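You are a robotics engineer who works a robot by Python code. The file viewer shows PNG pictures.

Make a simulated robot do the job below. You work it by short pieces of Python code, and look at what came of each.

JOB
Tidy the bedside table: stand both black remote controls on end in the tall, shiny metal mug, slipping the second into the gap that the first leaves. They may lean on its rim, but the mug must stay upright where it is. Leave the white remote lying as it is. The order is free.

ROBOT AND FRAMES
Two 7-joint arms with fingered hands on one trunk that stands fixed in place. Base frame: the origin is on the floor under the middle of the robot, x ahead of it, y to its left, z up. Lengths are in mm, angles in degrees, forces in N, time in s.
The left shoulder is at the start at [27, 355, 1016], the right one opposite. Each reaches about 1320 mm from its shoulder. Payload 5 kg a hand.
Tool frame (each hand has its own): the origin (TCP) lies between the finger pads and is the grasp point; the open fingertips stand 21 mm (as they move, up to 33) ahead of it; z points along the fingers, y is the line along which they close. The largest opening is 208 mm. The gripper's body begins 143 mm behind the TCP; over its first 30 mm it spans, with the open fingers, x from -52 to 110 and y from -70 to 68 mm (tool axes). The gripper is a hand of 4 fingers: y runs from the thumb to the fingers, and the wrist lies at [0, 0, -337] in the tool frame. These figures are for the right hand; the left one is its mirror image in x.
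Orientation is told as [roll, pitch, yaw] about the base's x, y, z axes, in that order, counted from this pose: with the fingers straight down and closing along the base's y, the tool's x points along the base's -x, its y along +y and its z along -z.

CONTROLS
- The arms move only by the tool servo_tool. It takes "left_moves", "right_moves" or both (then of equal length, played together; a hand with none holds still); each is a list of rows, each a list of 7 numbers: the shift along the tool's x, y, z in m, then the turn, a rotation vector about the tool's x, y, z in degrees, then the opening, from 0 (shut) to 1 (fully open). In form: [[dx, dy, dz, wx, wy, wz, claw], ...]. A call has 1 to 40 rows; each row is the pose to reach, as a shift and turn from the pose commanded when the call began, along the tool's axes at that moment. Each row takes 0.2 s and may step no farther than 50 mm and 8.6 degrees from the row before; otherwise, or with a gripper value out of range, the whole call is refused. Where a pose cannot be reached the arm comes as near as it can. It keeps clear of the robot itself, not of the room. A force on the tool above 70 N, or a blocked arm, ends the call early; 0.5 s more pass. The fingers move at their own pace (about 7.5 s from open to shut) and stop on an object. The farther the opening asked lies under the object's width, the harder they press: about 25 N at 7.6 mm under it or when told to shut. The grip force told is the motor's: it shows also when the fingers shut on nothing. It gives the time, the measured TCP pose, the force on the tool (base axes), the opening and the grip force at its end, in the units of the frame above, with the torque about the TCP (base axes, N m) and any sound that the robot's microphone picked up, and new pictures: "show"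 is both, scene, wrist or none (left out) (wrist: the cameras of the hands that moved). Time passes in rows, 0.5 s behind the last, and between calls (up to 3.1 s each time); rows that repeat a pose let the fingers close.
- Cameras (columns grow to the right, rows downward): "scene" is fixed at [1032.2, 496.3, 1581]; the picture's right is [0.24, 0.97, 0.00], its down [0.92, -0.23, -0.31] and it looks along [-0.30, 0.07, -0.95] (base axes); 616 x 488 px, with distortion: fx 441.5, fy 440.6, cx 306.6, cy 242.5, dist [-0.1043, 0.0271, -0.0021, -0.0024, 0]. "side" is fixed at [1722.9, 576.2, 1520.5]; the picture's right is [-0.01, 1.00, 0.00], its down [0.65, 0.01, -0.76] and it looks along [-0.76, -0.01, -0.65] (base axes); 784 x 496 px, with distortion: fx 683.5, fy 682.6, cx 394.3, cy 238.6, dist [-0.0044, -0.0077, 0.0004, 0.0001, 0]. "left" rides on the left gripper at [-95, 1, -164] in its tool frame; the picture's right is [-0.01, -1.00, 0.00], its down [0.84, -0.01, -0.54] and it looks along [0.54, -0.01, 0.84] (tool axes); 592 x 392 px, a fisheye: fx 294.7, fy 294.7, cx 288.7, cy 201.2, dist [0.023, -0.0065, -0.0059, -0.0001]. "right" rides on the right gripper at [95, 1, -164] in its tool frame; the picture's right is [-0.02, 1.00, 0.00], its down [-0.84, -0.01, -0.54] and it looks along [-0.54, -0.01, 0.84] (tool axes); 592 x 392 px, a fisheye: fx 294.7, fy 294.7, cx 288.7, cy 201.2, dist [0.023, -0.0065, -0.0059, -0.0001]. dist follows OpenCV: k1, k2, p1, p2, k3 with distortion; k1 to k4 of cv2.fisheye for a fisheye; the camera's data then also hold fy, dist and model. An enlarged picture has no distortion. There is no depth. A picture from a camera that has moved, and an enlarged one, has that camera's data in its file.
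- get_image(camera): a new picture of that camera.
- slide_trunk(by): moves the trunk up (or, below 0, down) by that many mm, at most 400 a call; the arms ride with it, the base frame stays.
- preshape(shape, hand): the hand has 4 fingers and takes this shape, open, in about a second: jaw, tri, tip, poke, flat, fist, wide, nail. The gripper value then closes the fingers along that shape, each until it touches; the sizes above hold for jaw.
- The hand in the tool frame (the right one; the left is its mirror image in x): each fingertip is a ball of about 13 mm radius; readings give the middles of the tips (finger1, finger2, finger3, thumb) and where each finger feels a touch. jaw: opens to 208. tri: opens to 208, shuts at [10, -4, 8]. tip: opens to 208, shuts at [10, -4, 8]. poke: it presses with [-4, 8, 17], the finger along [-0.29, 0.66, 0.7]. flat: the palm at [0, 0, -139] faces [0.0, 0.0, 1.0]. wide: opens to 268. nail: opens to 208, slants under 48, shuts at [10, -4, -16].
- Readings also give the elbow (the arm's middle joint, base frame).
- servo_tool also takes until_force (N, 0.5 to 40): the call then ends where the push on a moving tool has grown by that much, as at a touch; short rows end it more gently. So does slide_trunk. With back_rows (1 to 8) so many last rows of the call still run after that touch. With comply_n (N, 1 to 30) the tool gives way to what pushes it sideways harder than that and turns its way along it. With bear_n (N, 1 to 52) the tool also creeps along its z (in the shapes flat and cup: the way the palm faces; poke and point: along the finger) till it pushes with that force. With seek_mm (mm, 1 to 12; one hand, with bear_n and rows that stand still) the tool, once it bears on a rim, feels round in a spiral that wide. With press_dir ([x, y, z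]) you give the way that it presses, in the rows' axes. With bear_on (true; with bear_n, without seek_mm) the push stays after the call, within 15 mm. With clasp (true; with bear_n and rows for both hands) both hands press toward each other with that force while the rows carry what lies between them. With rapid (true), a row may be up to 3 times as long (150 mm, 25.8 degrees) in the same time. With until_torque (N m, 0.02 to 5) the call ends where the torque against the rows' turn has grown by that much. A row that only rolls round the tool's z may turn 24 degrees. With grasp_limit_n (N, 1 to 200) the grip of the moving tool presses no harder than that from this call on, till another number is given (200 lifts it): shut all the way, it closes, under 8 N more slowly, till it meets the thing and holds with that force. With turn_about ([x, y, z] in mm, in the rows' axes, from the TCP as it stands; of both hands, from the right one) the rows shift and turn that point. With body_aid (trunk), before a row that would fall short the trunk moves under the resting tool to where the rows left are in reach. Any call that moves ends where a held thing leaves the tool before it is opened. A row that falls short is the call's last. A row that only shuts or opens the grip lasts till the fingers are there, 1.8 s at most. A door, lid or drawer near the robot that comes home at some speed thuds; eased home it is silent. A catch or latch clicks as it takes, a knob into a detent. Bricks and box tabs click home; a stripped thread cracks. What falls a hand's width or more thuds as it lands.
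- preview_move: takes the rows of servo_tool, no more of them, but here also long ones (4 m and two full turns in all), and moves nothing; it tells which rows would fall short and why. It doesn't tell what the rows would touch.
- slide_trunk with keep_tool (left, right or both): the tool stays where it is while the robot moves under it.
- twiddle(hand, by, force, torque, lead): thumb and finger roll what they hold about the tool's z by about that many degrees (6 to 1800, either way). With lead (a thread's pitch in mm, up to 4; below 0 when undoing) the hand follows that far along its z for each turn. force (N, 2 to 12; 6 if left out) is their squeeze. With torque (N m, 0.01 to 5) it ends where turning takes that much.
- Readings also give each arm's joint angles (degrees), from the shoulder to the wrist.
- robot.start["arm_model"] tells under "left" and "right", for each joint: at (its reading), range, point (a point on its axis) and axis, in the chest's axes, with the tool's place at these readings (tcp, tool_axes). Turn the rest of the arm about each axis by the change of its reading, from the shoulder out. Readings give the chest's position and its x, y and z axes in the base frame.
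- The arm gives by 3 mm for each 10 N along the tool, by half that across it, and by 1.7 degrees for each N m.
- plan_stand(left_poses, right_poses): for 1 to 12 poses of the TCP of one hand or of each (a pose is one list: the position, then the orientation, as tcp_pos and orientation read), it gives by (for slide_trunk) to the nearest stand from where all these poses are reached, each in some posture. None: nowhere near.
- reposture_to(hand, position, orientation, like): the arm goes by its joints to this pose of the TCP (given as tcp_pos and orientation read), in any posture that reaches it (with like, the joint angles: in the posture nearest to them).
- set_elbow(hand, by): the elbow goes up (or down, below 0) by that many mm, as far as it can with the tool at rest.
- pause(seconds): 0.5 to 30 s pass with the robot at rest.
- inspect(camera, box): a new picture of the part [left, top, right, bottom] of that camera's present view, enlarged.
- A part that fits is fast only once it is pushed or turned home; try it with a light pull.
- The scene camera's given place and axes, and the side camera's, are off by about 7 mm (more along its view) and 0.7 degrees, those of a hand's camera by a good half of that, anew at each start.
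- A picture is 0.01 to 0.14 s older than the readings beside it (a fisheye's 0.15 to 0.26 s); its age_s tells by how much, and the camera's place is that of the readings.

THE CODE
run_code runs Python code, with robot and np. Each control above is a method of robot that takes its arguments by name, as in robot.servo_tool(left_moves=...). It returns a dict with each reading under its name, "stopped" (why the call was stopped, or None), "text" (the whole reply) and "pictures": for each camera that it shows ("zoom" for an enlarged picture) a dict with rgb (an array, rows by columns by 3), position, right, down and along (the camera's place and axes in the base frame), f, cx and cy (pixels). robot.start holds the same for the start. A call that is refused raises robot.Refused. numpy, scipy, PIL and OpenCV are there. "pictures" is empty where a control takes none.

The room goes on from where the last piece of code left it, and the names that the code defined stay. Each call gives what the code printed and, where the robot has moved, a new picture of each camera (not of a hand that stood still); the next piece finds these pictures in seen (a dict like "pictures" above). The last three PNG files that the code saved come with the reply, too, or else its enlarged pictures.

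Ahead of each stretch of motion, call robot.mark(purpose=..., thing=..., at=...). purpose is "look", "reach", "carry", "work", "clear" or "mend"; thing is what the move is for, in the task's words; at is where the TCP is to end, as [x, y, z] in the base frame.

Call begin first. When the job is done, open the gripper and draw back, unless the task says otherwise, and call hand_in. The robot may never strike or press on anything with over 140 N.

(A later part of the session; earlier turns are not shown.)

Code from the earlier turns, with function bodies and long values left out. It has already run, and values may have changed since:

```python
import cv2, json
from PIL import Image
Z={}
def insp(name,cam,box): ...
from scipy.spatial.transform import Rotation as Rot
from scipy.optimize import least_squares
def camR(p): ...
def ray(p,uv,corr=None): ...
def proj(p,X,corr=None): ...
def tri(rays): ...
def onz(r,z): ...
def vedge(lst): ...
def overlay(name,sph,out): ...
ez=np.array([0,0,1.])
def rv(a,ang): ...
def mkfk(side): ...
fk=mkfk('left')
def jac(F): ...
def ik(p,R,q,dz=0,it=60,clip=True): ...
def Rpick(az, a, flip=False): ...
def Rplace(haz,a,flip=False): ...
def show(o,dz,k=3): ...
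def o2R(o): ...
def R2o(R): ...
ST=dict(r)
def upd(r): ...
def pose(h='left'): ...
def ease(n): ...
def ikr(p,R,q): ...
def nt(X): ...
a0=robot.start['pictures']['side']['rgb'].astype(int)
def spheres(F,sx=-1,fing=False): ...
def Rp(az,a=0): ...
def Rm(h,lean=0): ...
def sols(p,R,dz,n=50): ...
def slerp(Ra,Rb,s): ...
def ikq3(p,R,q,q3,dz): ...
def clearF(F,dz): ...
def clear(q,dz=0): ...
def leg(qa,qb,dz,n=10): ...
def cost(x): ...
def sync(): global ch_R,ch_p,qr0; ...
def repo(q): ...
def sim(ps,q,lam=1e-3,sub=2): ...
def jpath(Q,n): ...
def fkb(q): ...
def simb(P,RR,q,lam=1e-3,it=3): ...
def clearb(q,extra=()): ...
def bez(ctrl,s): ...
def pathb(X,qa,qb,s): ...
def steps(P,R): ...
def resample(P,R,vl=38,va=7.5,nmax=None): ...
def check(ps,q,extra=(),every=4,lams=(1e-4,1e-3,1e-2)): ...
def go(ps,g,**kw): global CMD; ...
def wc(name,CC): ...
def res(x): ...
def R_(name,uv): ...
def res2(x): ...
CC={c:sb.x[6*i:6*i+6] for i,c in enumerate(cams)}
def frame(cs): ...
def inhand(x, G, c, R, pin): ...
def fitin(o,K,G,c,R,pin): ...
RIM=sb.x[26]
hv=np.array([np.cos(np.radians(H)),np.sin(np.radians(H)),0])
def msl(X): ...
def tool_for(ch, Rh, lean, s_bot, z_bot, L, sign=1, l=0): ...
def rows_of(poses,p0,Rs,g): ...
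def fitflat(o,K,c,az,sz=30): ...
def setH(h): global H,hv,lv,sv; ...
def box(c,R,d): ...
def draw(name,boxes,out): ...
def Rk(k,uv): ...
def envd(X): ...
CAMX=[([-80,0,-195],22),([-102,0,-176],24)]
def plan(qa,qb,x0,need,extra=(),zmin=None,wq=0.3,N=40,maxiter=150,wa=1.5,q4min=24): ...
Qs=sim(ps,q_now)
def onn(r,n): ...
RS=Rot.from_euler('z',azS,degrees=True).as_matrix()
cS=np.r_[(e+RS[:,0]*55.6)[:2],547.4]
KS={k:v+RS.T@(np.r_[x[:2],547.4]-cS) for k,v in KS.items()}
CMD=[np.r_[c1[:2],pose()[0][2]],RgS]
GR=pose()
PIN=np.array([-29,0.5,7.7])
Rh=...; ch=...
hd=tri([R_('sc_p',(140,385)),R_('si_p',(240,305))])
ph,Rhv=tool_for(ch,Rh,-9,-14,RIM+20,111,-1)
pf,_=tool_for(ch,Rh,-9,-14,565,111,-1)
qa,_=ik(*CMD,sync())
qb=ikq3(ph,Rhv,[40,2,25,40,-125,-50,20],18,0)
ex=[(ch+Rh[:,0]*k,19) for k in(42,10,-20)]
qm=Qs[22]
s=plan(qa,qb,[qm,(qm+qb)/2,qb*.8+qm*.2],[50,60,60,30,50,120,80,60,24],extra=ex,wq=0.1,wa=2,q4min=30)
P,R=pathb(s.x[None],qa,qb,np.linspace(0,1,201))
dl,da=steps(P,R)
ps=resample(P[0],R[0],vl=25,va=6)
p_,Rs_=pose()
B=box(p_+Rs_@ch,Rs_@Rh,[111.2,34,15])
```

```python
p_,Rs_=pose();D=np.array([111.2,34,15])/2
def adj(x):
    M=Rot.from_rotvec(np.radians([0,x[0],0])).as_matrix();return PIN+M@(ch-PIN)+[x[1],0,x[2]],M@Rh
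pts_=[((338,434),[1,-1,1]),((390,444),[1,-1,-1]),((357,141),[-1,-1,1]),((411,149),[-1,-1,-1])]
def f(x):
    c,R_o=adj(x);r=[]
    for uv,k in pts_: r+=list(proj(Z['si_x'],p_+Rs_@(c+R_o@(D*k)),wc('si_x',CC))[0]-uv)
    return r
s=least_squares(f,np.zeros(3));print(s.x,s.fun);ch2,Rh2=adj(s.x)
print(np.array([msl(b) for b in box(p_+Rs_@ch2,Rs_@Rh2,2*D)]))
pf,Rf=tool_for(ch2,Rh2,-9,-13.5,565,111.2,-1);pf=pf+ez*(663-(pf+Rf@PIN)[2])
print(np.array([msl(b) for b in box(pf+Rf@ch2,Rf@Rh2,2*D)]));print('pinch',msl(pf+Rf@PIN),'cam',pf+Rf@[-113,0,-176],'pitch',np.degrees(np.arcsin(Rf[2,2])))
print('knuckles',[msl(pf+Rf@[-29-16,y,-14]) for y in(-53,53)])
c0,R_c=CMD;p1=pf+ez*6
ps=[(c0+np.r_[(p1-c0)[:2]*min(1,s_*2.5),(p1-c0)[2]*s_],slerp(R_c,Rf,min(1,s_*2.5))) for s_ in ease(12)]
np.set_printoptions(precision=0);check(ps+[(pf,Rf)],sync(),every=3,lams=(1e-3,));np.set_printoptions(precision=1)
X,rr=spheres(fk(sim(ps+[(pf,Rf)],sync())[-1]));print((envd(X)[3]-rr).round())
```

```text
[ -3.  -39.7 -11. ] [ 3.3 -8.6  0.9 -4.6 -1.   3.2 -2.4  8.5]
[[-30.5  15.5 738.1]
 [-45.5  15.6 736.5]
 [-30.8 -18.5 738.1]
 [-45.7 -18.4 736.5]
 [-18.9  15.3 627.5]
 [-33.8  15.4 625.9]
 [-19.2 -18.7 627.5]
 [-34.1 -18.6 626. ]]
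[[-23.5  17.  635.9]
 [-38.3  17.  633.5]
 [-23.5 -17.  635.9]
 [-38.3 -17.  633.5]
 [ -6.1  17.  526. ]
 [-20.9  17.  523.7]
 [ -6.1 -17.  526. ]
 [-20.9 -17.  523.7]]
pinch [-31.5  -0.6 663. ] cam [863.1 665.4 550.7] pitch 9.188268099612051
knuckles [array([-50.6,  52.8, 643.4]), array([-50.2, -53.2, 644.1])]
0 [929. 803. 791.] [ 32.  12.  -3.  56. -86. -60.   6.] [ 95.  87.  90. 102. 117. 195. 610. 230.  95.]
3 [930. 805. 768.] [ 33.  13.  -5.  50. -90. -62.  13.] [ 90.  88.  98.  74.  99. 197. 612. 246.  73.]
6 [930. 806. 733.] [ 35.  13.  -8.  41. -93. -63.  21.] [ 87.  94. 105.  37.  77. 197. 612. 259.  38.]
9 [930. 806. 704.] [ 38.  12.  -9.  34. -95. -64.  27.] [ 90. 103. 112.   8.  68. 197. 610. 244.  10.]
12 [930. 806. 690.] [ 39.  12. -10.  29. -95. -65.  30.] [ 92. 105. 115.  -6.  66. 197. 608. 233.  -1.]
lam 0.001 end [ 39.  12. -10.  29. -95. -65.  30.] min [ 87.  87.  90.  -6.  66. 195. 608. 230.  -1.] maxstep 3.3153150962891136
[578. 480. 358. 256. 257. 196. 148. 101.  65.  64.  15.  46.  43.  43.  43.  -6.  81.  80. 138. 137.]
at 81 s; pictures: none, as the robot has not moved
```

```python
pts_=[(uv,[k[0],1,k[2]]) for uv,k in pts_]
s=least_squares(f,np.zeros(3));print(s.x,s.fun);ch2,Rh2=adj(s.x)
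B=box(p_+Rs_@ch2,Rs_@Rh2,2*D);print(np.array([msl(b) for b in B]));draw('si_x',[B],'o1.png')
pf,Rf=tool_for(ch2,Rh2,-9,-13.5,565,111.2,-1);pf=pf+ez*(663-(pf+Rf@PIN)[2])
print(np.array([msl(b) for b in box(pf+Rf@ch2,Rf@Rh2,2*D)]));print('pinch',msl(pf+Rf@PIN),'cam',pf+Rf@[-113,0,-176],'pitch',np.degrees(np.arcsin(Rf[2,2])))
print('knuckles',[msl(pf+Rf@[-29-16,y,-14]) for y in(-53,53)])
c0,R_c=CMD;p1=pf+ez*6
ps=[(c0+np.r_[(p1-c0)[:2]*min(1,s_*2.5),(p1-c0)[2]*s_],slerp(R_c,Rf,min(1,s_*2.5))) for s_ in ease(12)]
np.set_printoptions(precision=0);check(ps+[(pf,Rf)],sync(),every=3,lams=(1e-3,));np.set_printoptions(precision=1)
print(robot.preview_move(left_moves=rows_of(ps+[(pf,Rf)],*CMD,0))['text'])
```

```text
[-3.3 -6.5 -1.5] [ 0.7 -3.   0.2  1.8 -0.9 -2.5  0.1  3.5]
[[-24.6  15.7 772.1]
 [-39.5  15.8 770.6]
 [-24.8 -18.3 772.1]
 [-39.8 -18.2 770.6]
 [-13.6  15.5 661.4]
 [-28.5  15.6 660. ]
 [-13.8 -18.5 661.5]
 [-28.8 -18.4 660. ]]
[[-23.5  17.  670.2]
 [-38.3  17.  667.9]
 [-23.5 -17.  670.2]
 [-38.3 -17.  667.9]
 [ -6.1  17.  560.4]
 [-20.9  17.  558. ]
 [ -6.1 -17.  560.4]
 [-20.9 -17.  558. ]]
pinch [-35.7  -0.8 663. ] cam [861.8 662.2 549.8] pitch 9.51311987437244
knuckles [array([-54.6,  52.5, 643.3]), array([-54.3, -53.5, 644. ])]
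0 [929. 803. 791.] [ 32.  12.  -3.  56. -86. -61.   6.] [ 95.  87.  90. 102. 117. 195. 610. 230.  96.]
3 [929. 802. 768.] [ 33.  13.  -5.  50. -90. -62.  13.] [ 91.  88. 100.  74. 100. 196. 611. 246.  73.]
6 [928. 802. 732.] [ 35.  12.  -8.  42. -93. -64.  21.] [ 89.  94. 109.  36.  81. 197. 610. 260.  39.]
9 [928. 802. 703.] [ 38.  12.  -9.  34. -95. -65.  27.] [ 91. 103. 116.   7.  71. 197. 607. 245.  11.]
12 [928. 802. 690.] [ 39.  12. -10.  29. -96. -65.  30.] [ 94. 106. 119.  -6.  70. 197. 606. 235.   0.]
lam 0.001 end [ 39.  12. -10.  29. -96. -65.  30.] min [ 89.  87.  90.  -6.  70. 195. 606. 230.   0.] maxstep 3.329306605120033
every row is in reach
left fingertips at the last pose, as now bent (base frame): [[958.0, 801.0, 663.0], [938.0, 800.0, 720.0], [921.0, 809.0, 720.0], [910.0, 825.0, 663.0]]
at 81 s; pictures: scene, side, o1.png
```

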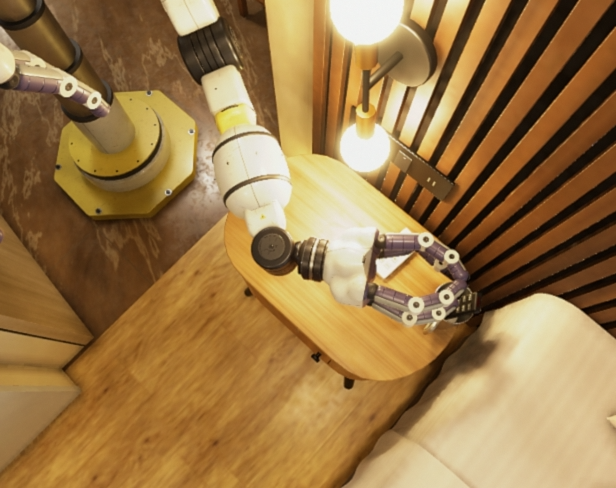

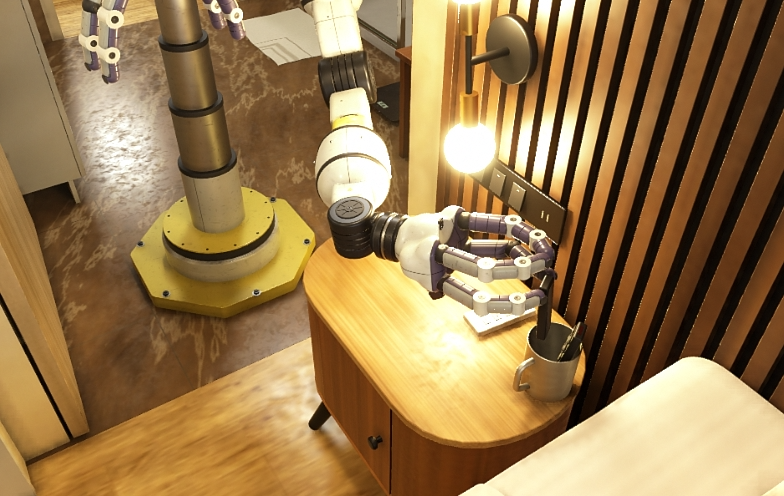

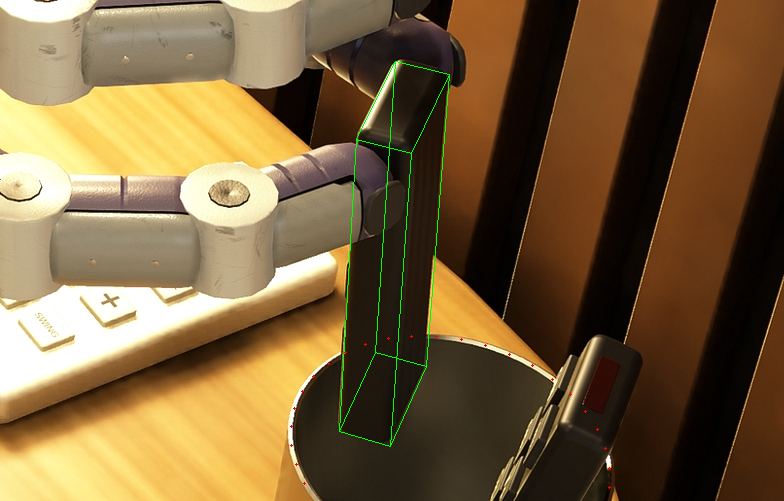

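```python
r=robot.pause(seconds=0.5);upd(r);sync()
p_,Rs_=pose()
Z['si_y']=robot.inspect(camera='side',box=[515,265,575,350])['pictures']['zoom']
s=least_squares(f,np.zeros(3));print(s.x,s.fun)
ch2,Rh2=adj([-3.3,0,0]);B=box(p_+Rs_@ch2,Rs_@Rh2,2*D);print(np.array([msl(b) for b in B]));draw('si_y',[B],'o1.png')
ft=np.array(ST['left_fingertips']);W=ft@Rs_.T+p_
for nm,cam,bx in (('sc_y','scene',[400,250,510,340]),('si_z','side',[500,225,590,325])):
    Z[nm]=robot.inspect(camera=cam,box=bx)['pictures']['zoom'];im=Z[nm]['rgb'].copy()
    for X in W:
        uv=proj(Z[nm],X,wc(nm,CC))[0];cv2.circle(im,tuple(np.round(uv).astype(int).tolist()),int(13*Z[nm]['f']/((X-Z[nm]['position'])@Z[nm]['along'])),(0,255,0),1)
    Image.fromarray(im).save(nm+'.png')
```

```text
stopped: None clock 81.8
  left_tcp_pos [929.3, 801.8, 793.8]
  left_orientation [175.5, 83.5, 59.2]
  left_ft_force [-1.2, -1.2, -1.3]
  left_mean force [-0.1, 0.01, -1.09]
  left_ft_torque [0.0, 0.01, 0.0]
  left_finger_gap 21.5
  left_gripper_force 24.9
  left_shape tip
  left_fingertips [[-29.1, 27.8, 7.0], [28.6, 9.8, 6.6], [29.8, -8.2, 6.6], [-29.2, -26.9, 8.8]]
  left_touch [[-29.1, 18.8, 6.6], None, None, [-29.1, -17.0, 7.9]]
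  left_joint angles [31.7, 12.2, -3.2, 57.0, -86.0, -60.2, 5.6]
  left_elbow [313.5, 458.8, 803.5]
  trunk travel left (down, up) [-585.0, 36.0]
  chest position [-0.3, -1.5, 1207.8]
  stops so far 1
[-3.6 -6.8 -1.9] [ 0.6 -2.7  0.2  2.1 -0.8 -2.8  0.1  3.3]
[[-23.5  16.  779. ]
 [-38.4  16.1 777.4]
 [-23.8 -18.  779.1]
 [-38.8 -17.9 777.5]
 [-12.   15.5 668.4]
 [-26.9  15.7 666.8]
 [-12.3 -18.5 668.5]
 [-27.2 -18.3 666.9]]
at 82 s; pictures: scene, side, o1.png, sc_y.png, si_z.png
```

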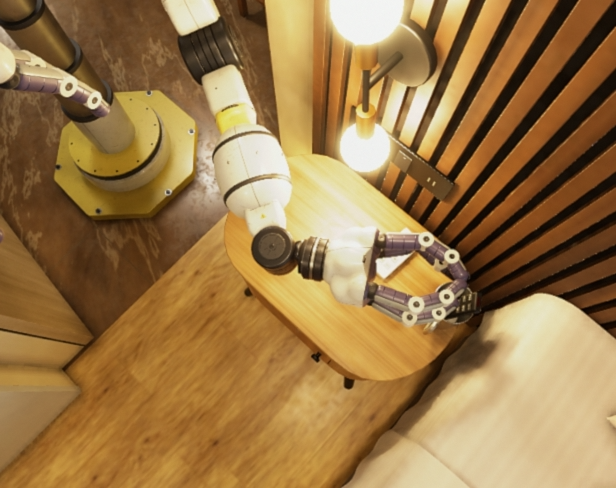

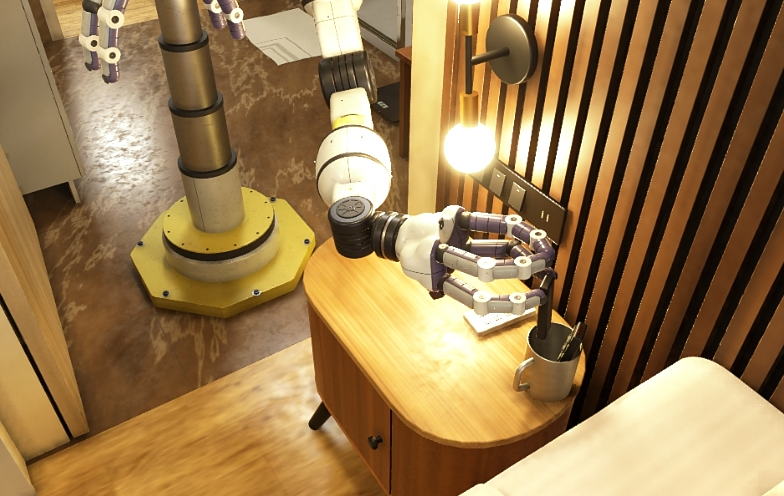

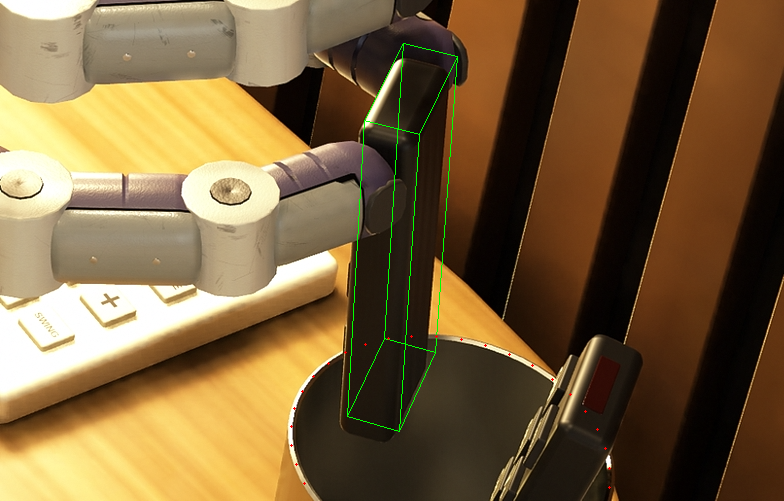

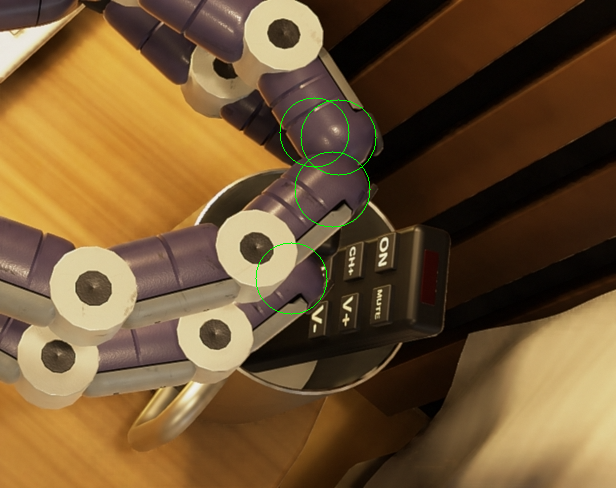

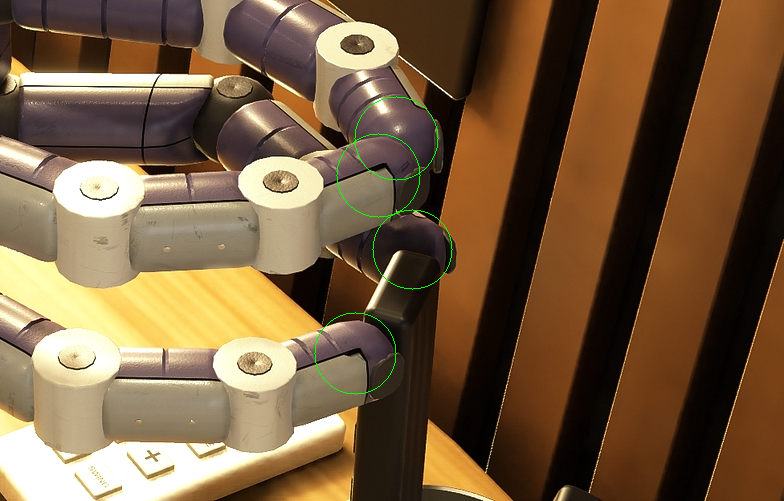

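```python
ch2,Rh2=adj([-3.5,-3.5,-1.9])
pf,Rf=tool_for(ch2,Rh2,-8.7,-13.3,565,111.2,-1);pf=pf+ez*(663.5-(pf+Rf@PIN)[2])
print('cam',pf+Rf@[-113,0,-176],'pitch',np.degrees(np.arcsin(Rf[2,2])))
c0,R_c=CMD;p1=pf+ez*9
ps=[(c0+np.r_[(p1-c0)[:2]*min(1,s_*2.5),(p1-c0)[2]*s_],slerp(R_c,Rf,min(1,s_*2.5))) for s_ in ease(11)]
robot.mark(purpose='carry',thing='small black remote control',at=pf.round().tolist())
r=go(ps,0.0)
if r['stopped'] is None and abs(r['left_ft_force'][2]+1)<1.8:
    r=go([(p1-ez*d,Rf) for d in np.linspace(1.5,9,6)],0.0,until_force=2.0)
p_,Rs_=pose();B=box(p_+Rs_@ch2,Rs_@Rh2,2*D);print(np.array([msl(b) for b in B]))
insp('le_z','left',[170,0,430,250])
insp('si_z','side',[490,285,620,415]);
insp('sc_z','scene',[400,260,510,350]);
```

```text
cam [862.5 663.5 550.5] pitch 9.42553418124537
stopped: None clock 84.4
  left_tcp_pos [928.2, 803.5, 699.6]
  left_orientation [178.3, 80.7, 62.2]
  left_ft_force [-0.9, -0.5, -1.0]
  left_ft_torque [-0.07, 0.04, -0.01]
  left_finger_gap 21.5
  left_gripper_force 24.9
  left_shape tip
  left_fingertips [[-29.1, 27.8, 7.0], [28.6, 9.8, 6.6], [29.8, -8.2, 6.6], [-29.2, -26.9, 8.8]]
  left_touch [[-28.9, 19.2, 7.3], None, None, [-29.3, -17.2, 7.8]]
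  left_joint angles [37.3, 12.2, -9.9, 34.1, -94.1, -64.6, 26.7]
  left_elbow [350.4, 457.9, 831.8]
  left joints allow a turn about the tool's z of [200.0, -140.0]
  trunk travel left (down, up) [-585.0, 36.0]
  chest position [-0.2, -1.6, 1207.8]
  stops so far 1
 err [-1.   0.  -0.2] [-0.1  0.1 -0.3] clear [ 90. 101. 116.   4.  71. 197. 609. 246.   8.]
stopped: None clock 85.9
  left_tcp_pos [928.3, 804.2, 690.9]
  left_orientation [178.1, 80.6, 62.0]
  left_ft_force [-0.3, 0.0, -1.2]
  left_ft_torque [-0.02, -0.03, 0.01]
  left_finger_gap 21.5
  left_gripper_force 25.1
  left_shape tip
  left_fingertips [[-29.1, 27.8, 7.0], [28.6, 9.8, 6.6], [29.8, -8.2, 6.6], [-29.2, -26.9, 8.8]]
  left_touch [[-28.2, 18.1, 7.0], None, None, [-29.2, -16.8, 7.6]]
  left_joint angles [38.2, 12.0, -10.5, 31.3, -94.7, -65.0, 28.7]
  left_elbow [359.7, 452.7, 837.5]
  left joints allow a turn about the tool's z of [200.0, -140.0]
  trunk travel left (down, up) [-585.0, 36.0]
  chest position [-0.3, -1.5, 1207.8]
  stops so far 1
 err [-0.9  0.7  0.1] [-0.   0.1 -0.3] clear [ 91. 104. 119.  -5.  71. 197. 608. 240.   1.]
[[-22.4  18.  673.6]
 [-37.2  18.1 671.3]
 [-22.6 -16.  673.5]
 [-37.4 -15.9 671.3]
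 [ -5.6  18.  563.6]
 [-20.5  18.1 561.4]
 [ -5.8 -16.  563.6]
 [-20.7 -15.9 561.4]]
le_z {'position': array([864.9, 671. , 570.7]), 'right': array([-0.9,  0.4, -0. ]), 'down': array([-0.3, -0.6,  0.7]), 'along': array([0.3, 0.7, 0.7]), 'f': 524.2, 'cx': 265.6, 'cy': 480.9, 'age_s': 0.197, 'rgb': (592, 592, 3)}
si_z {'position': array([1722.9,  576.2, 1520.5]), 'right': array([-0.,  1.,  0.]), 'down': array([ 0.6,  0. , -0.8]), 'along': array([-0.8, -0. , -0.6]), 'f': 2629.9, 'cx': -226.8, 'cy': -178.9, 'age_s': 0.046, 'rgb': (501, 784, 3)}
sc_z {'position': array([1032.2,  496.3, 1581. ]), 'right': array([0.2, 1. , 0. ]), 'down': array([ 0.9, -0.2, -0.3]), 'along': array([-0.3,  0.1, -1. ]), 'f': 2295.2, 'cx': -483.1, 'cy': -91.9, 'age_s': 0.031, 'rgb': (488, 616, 3)}
at 86 s; pictures: scene, left, side, le_z.png, si_z.png, sc_z.png
```

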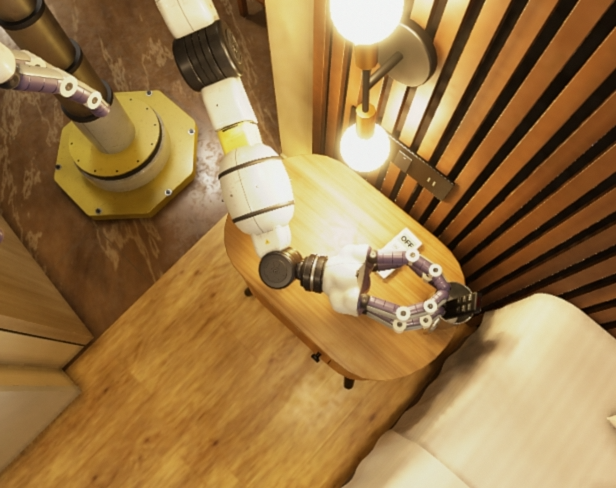

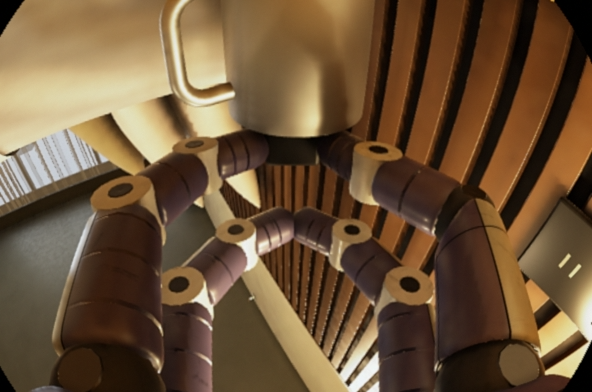

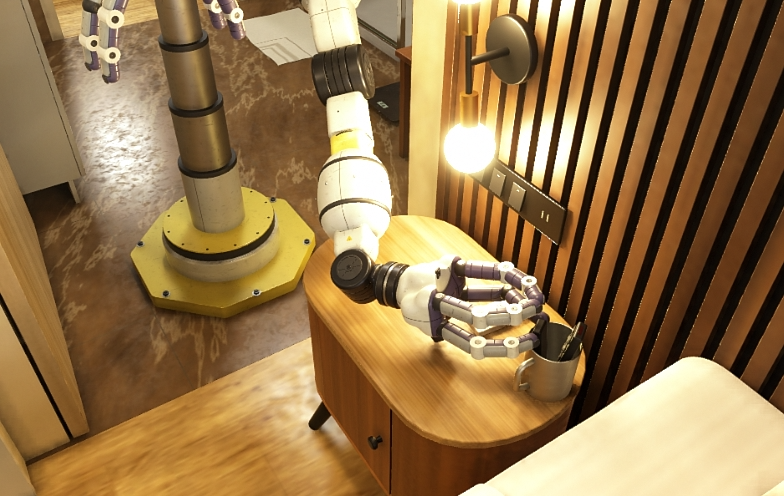

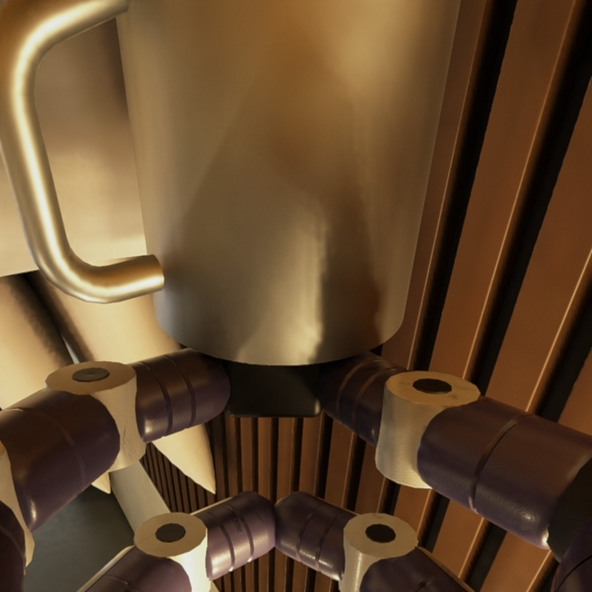

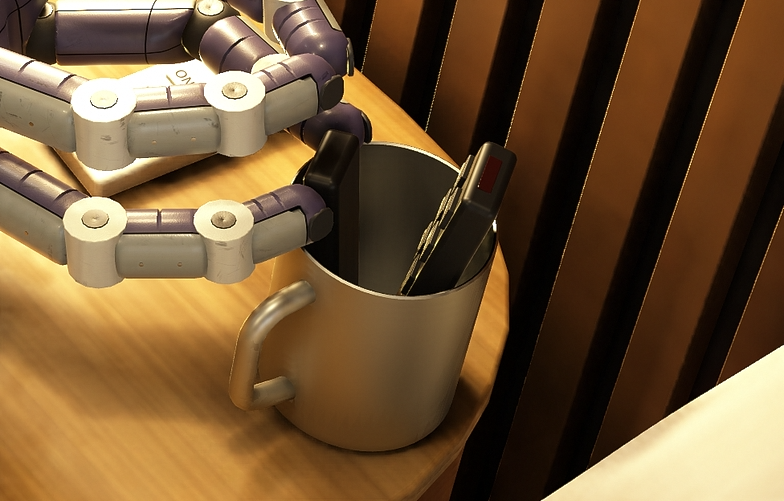

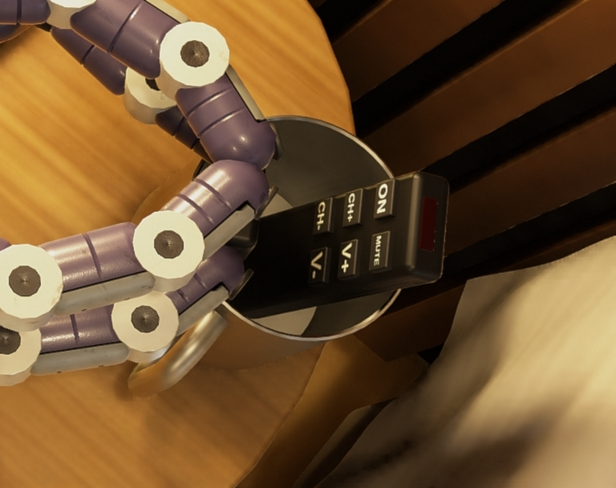

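```python
pend=CMD[0]+hv*130+ez*90
robot.mark(purpose='clear',thing='small black remote control',at=pend.round().tolist())
r=go([tuple(CMD)],0.215)
insp('si_z','side',[490,285,620,415]);
insp('sc_z','scene',[400,260,510,350]);
```

```text
stopped: None clock 87.1
  left_tcp_pos [928.5, 804.1, 690.8]
  left_orientation [178.0, 80.6, 62.0]
  left_ft_force [0.1, 0.6, 0.7]
  left_mean force [0.06, -0.03, -0.4]
  left_ft_torque [0.0, 0.01, -0.05]
  left_finger_gap 45.9
  left_gripper_force 0.0
  left_shape tip
  left_fingertips [[-29.2, 35.2, 8.4], [29.1, 34.4, 7.5], [29.3, -35.9, 7.8], [-29.7, -36.3, 8.1]]
  left_joint angles [38.3, 12.0, -10.5, 31.2, -94.7, -65.0, 28.8]
  left_elbow [359.7, 452.7, 837.5]
  left joints allow a turn about the tool's z of [200.0, -140.0]
  trunk travel left (down, up) [-585.0, 36.0]
  chest position [-0.4, -1.6, 1207.8]
  stops so far 1
 err [-0.7  0.6 -0. ] [-0.   0.  -0.2] clear [ 91. 104. 118.  -5.  71. 197. 608. 240.   1.]
si_z {'position': array([1722.9,  576.2, 1520.5]), 'right': array([-0.,  1.,  0.]), 'down': array([ 0.6,  0. , -0.8]), 'along': array([-0.8, -0. , -0.6]), 'f': 2629.9, 'cx': -226.8, 'cy': -178.9, 'age_s': 0.045, 'rgb': (501, 784, 3)}
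sc_z {'position': array([1032.2,  496.3, 1581. ]), 'right': array([0.2, 1. , 0. ]), 'down': array([ 0.9, -0.2, -0.3]), 'along': array([-0.3,  0.1, -1. ]), 'f': 2295.2, 'cx': -483.1, 'cy': -91.9, 'age_s': 0.031, 'rgb': (488, 616, 3)}
at 87 s; pictures: scene, left, side, si_z.png, sc_z.png
```

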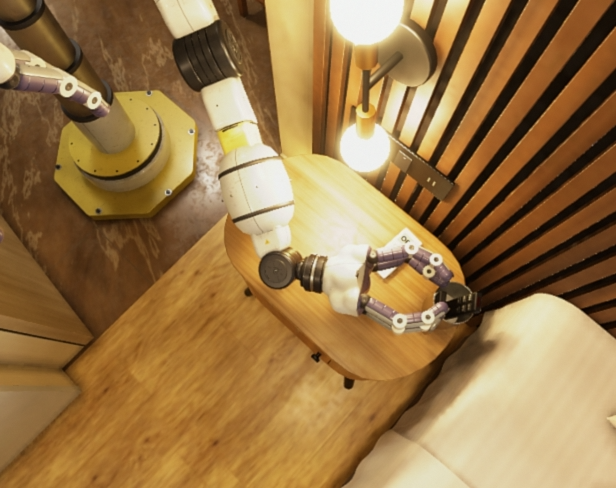

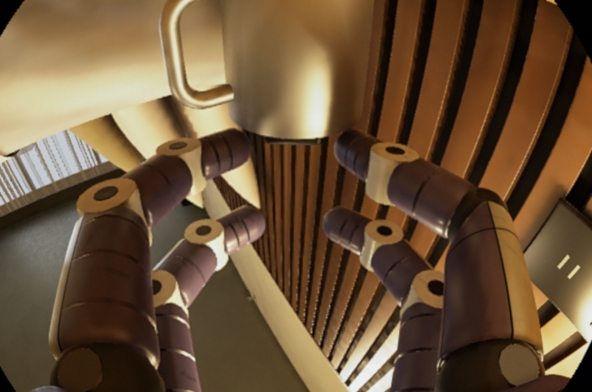

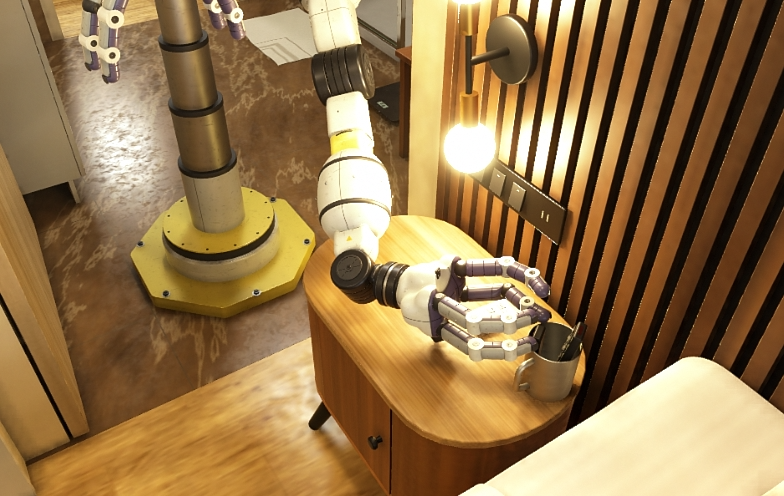

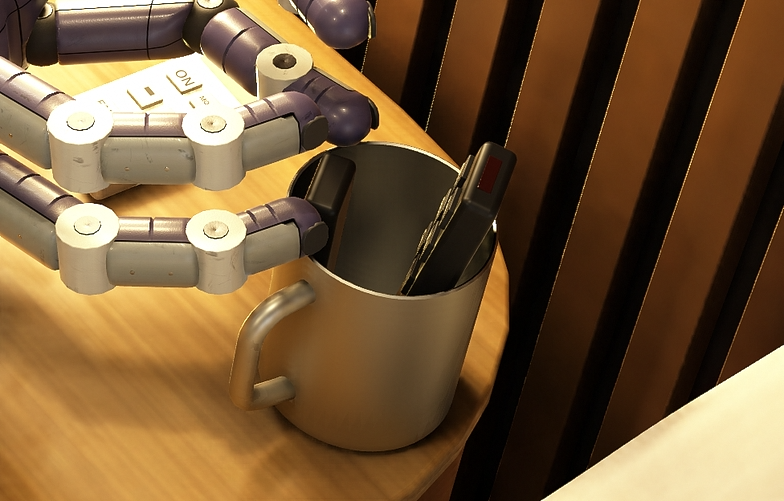

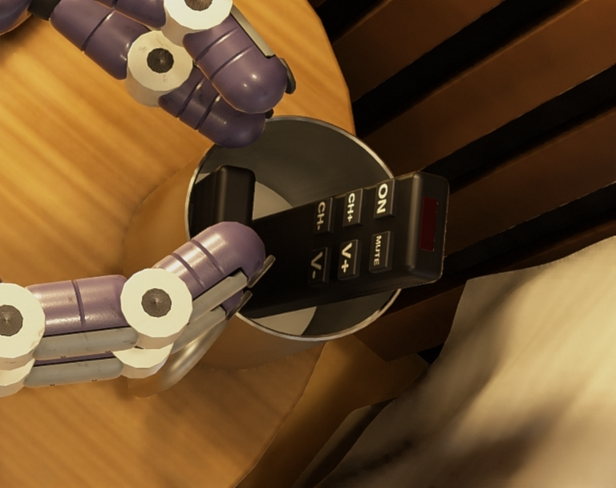

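```python
c0,R_c=CMD
ps=[(c0+hv*130*s_**1.6+ez*90*(1-(1-s_)**2),R_c) for s_ in ease(10)]
exo=[([x_,y_,z_],20) for x_ in(-29,29) for y_,z_ in((117,5),(-117,5),(105,-60),(-105,-60))]
Q_=sim(ps,sync());c=clearb(Q_,exo);print(Q_[-1],c.min(0),c[-1])
assert c[:,:3].min()>40 and c[:,7].min()>50
r=go(ps,[0.215]*4+[0.5]+[1.0]*5)
insp('si_z','side',[490,305,610,415]);
insp('sc_z','scene',[400,260,500,350]);
a1=robot.get_image(camera='side')['pictures']['side']['rgb'].astype(int)
Image.fromarray(np.clip(np.abs(a0-a1)*3,0,255).astype('uint8')).save('diff.png')
```

```text
[ 23.9   7.2  -7.3  67.3 -90.5 -68.4   3.8] [ 56.9  91.5  47.5  -0.7  34.1 177.5 531.1 223.9   4.1] [121.3  98.8  47.5  84.3 170.5 177.5 531.1 223.9 145. ]
stopped: None clock 89.6
  left_tcp_pos [871.3, 686.6, 780.7]
  left_orientation [177.0, 80.7, 61.1]
  left_ft_force [0.9, -0.1, -0.8]
  left_ft_torque [0.06, -0.07, 0.05]
  left_finger_gap 207.2
  left_gripper_force 0.2
  left_shape tip
  left_fingertips [[-29.7, 116.5, 8.8], [28.5, 117.0, 7.7], [29.2, -117.2, 7.8], [-29.2, -116.8, 8.7]]
  left_joint angles [23.5, 6.6, -6.4, 67.8, -91.2, -67.6, 3.6]
  left_elbow [256.3, 410.9, 758.0]
  left joints allow a turn about the tool's z of [180.0, -160.0]
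  trunk travel left (down, up) [-585.0, 36.0]
  chest position [-0.5, -1.7, 1207.7]
  stops so far 1
 err [-0.9 -0.1 -0.1] [-0.2 -0.1 -0.1] clear [165. 101.  61.  84. 204. 176. 530. 224. 146.]
si_z {'position': array([1722.9,  576.2, 1520.5]), 'right': array([-0.,  1.,  0.]), 'down': array([ 0.6,  0. , -0.8]), 'along': array([-0.8, -0. , -0.6]), 'f': 3107.2, 'cx': -316.2, 'cy': -302.3, 'age_s': 0.027, 'rgb': (501, 784, 3)}
sc_z {'position': array([1032.2,  496.3, 1581. ]), 'right': array([0.2, 1. , 0. ]), 'down': array([ 0.9, -0.2, -0.3]), 'along': array([-0.3,  0.1, -1. ]), 'f': 2301.7, 'cx': -457.1, 'cy': -92.2, 'age_s': 0.046, 'rgb': (488, 616, 3)}
at 90 s; pictures: scene, left, side, si_z.png, sc_z.png, diff.png
```

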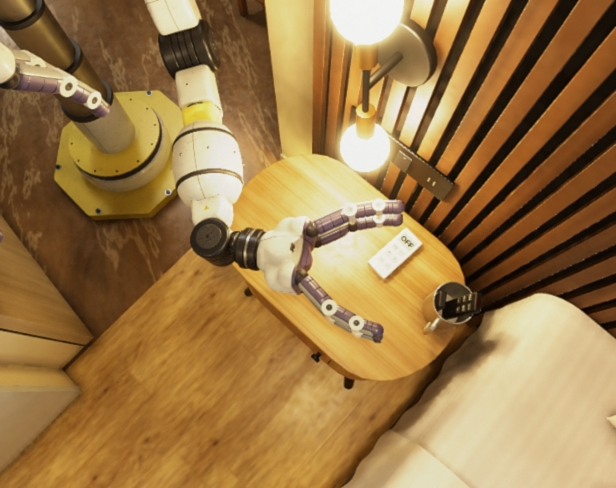

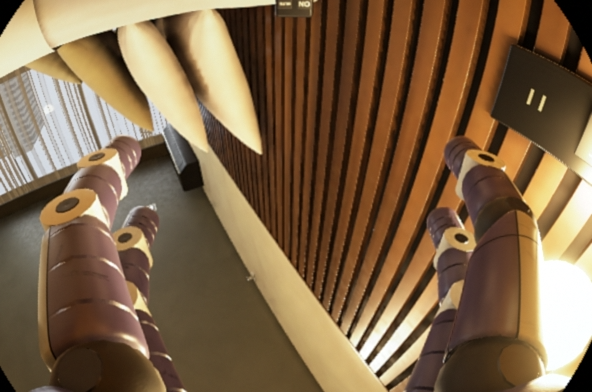

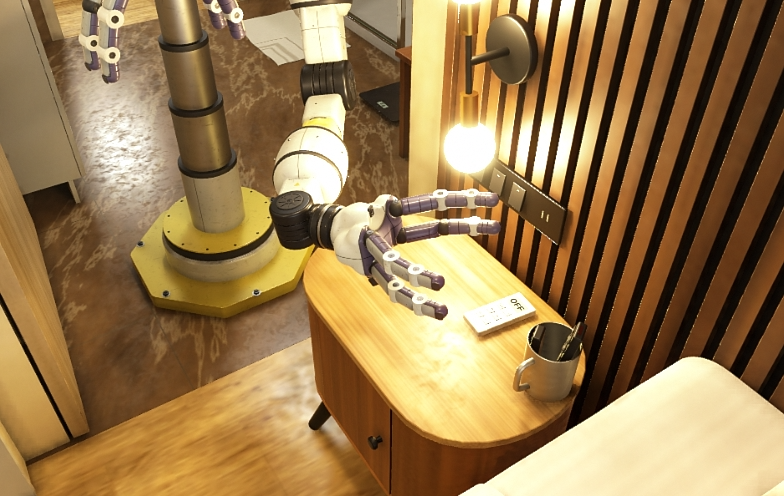

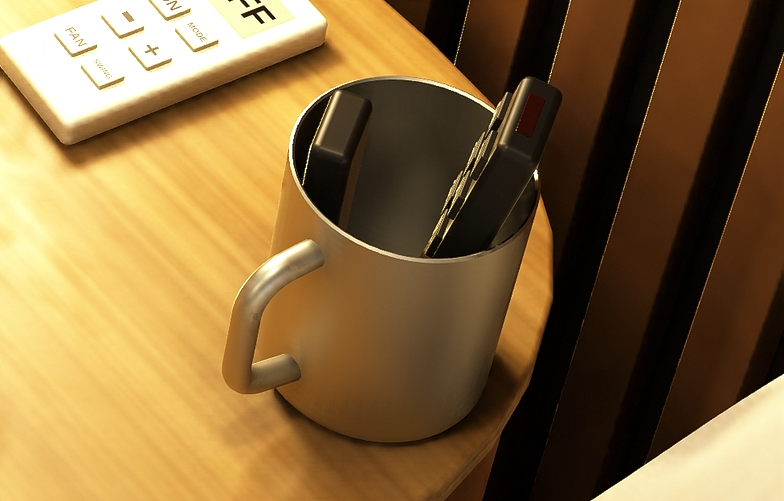

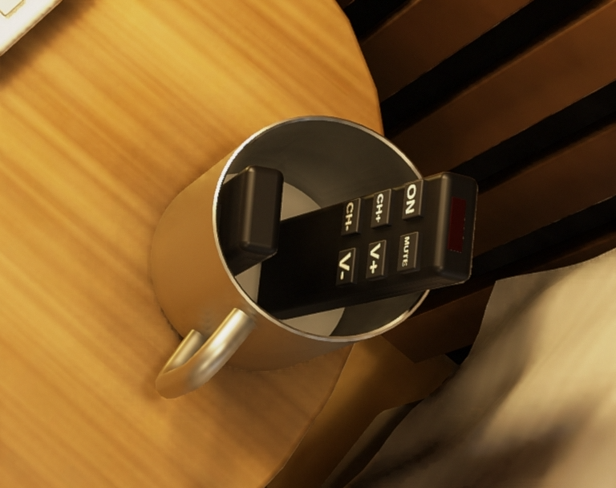

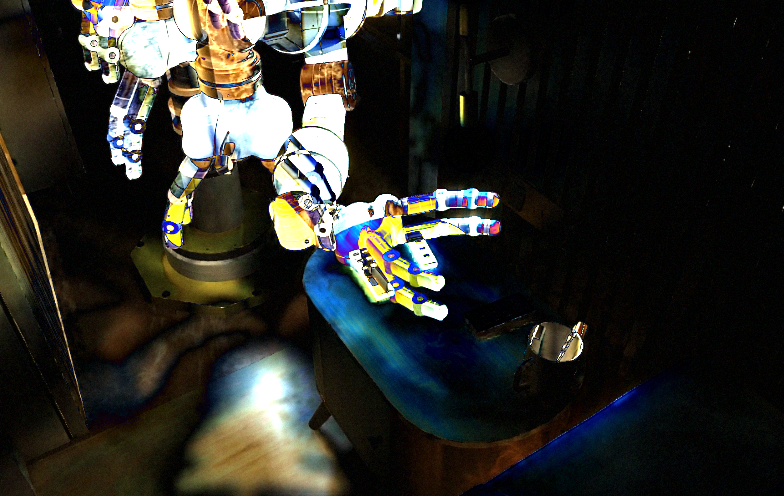

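```python
print('small top',msl(tri([R_('sc_z',(263,211)),R_('si_z',(342,123))])[0]),'expected z',547.5+111.2*np.cos(np.radians(11))+1.4)
print('large top',msl(tri([R_('sc_z',(457,225)),R_('si_z',(531,115))])[0]),'expected z',547.5+147*np.cos(np.radians(11))+1.4)
print(ST['right_ft_force'],nt(np.array(ST['right_elbow'])),[k for k in r if 'leant' in k or 'sound' in k])
```

```text
small top [-28.7  -1.8 658.5] expected z 658.0569427993802
large top [ 35.7   0.2 692.9] expected z 693.1991959668065
[-0.4, -0.1, 0.5] [ 461.   256.5 1419.1] []
at 90 s; pictures: none, as the robot has not moved
```

Request:
hand_in()

```text
Handed in.
```

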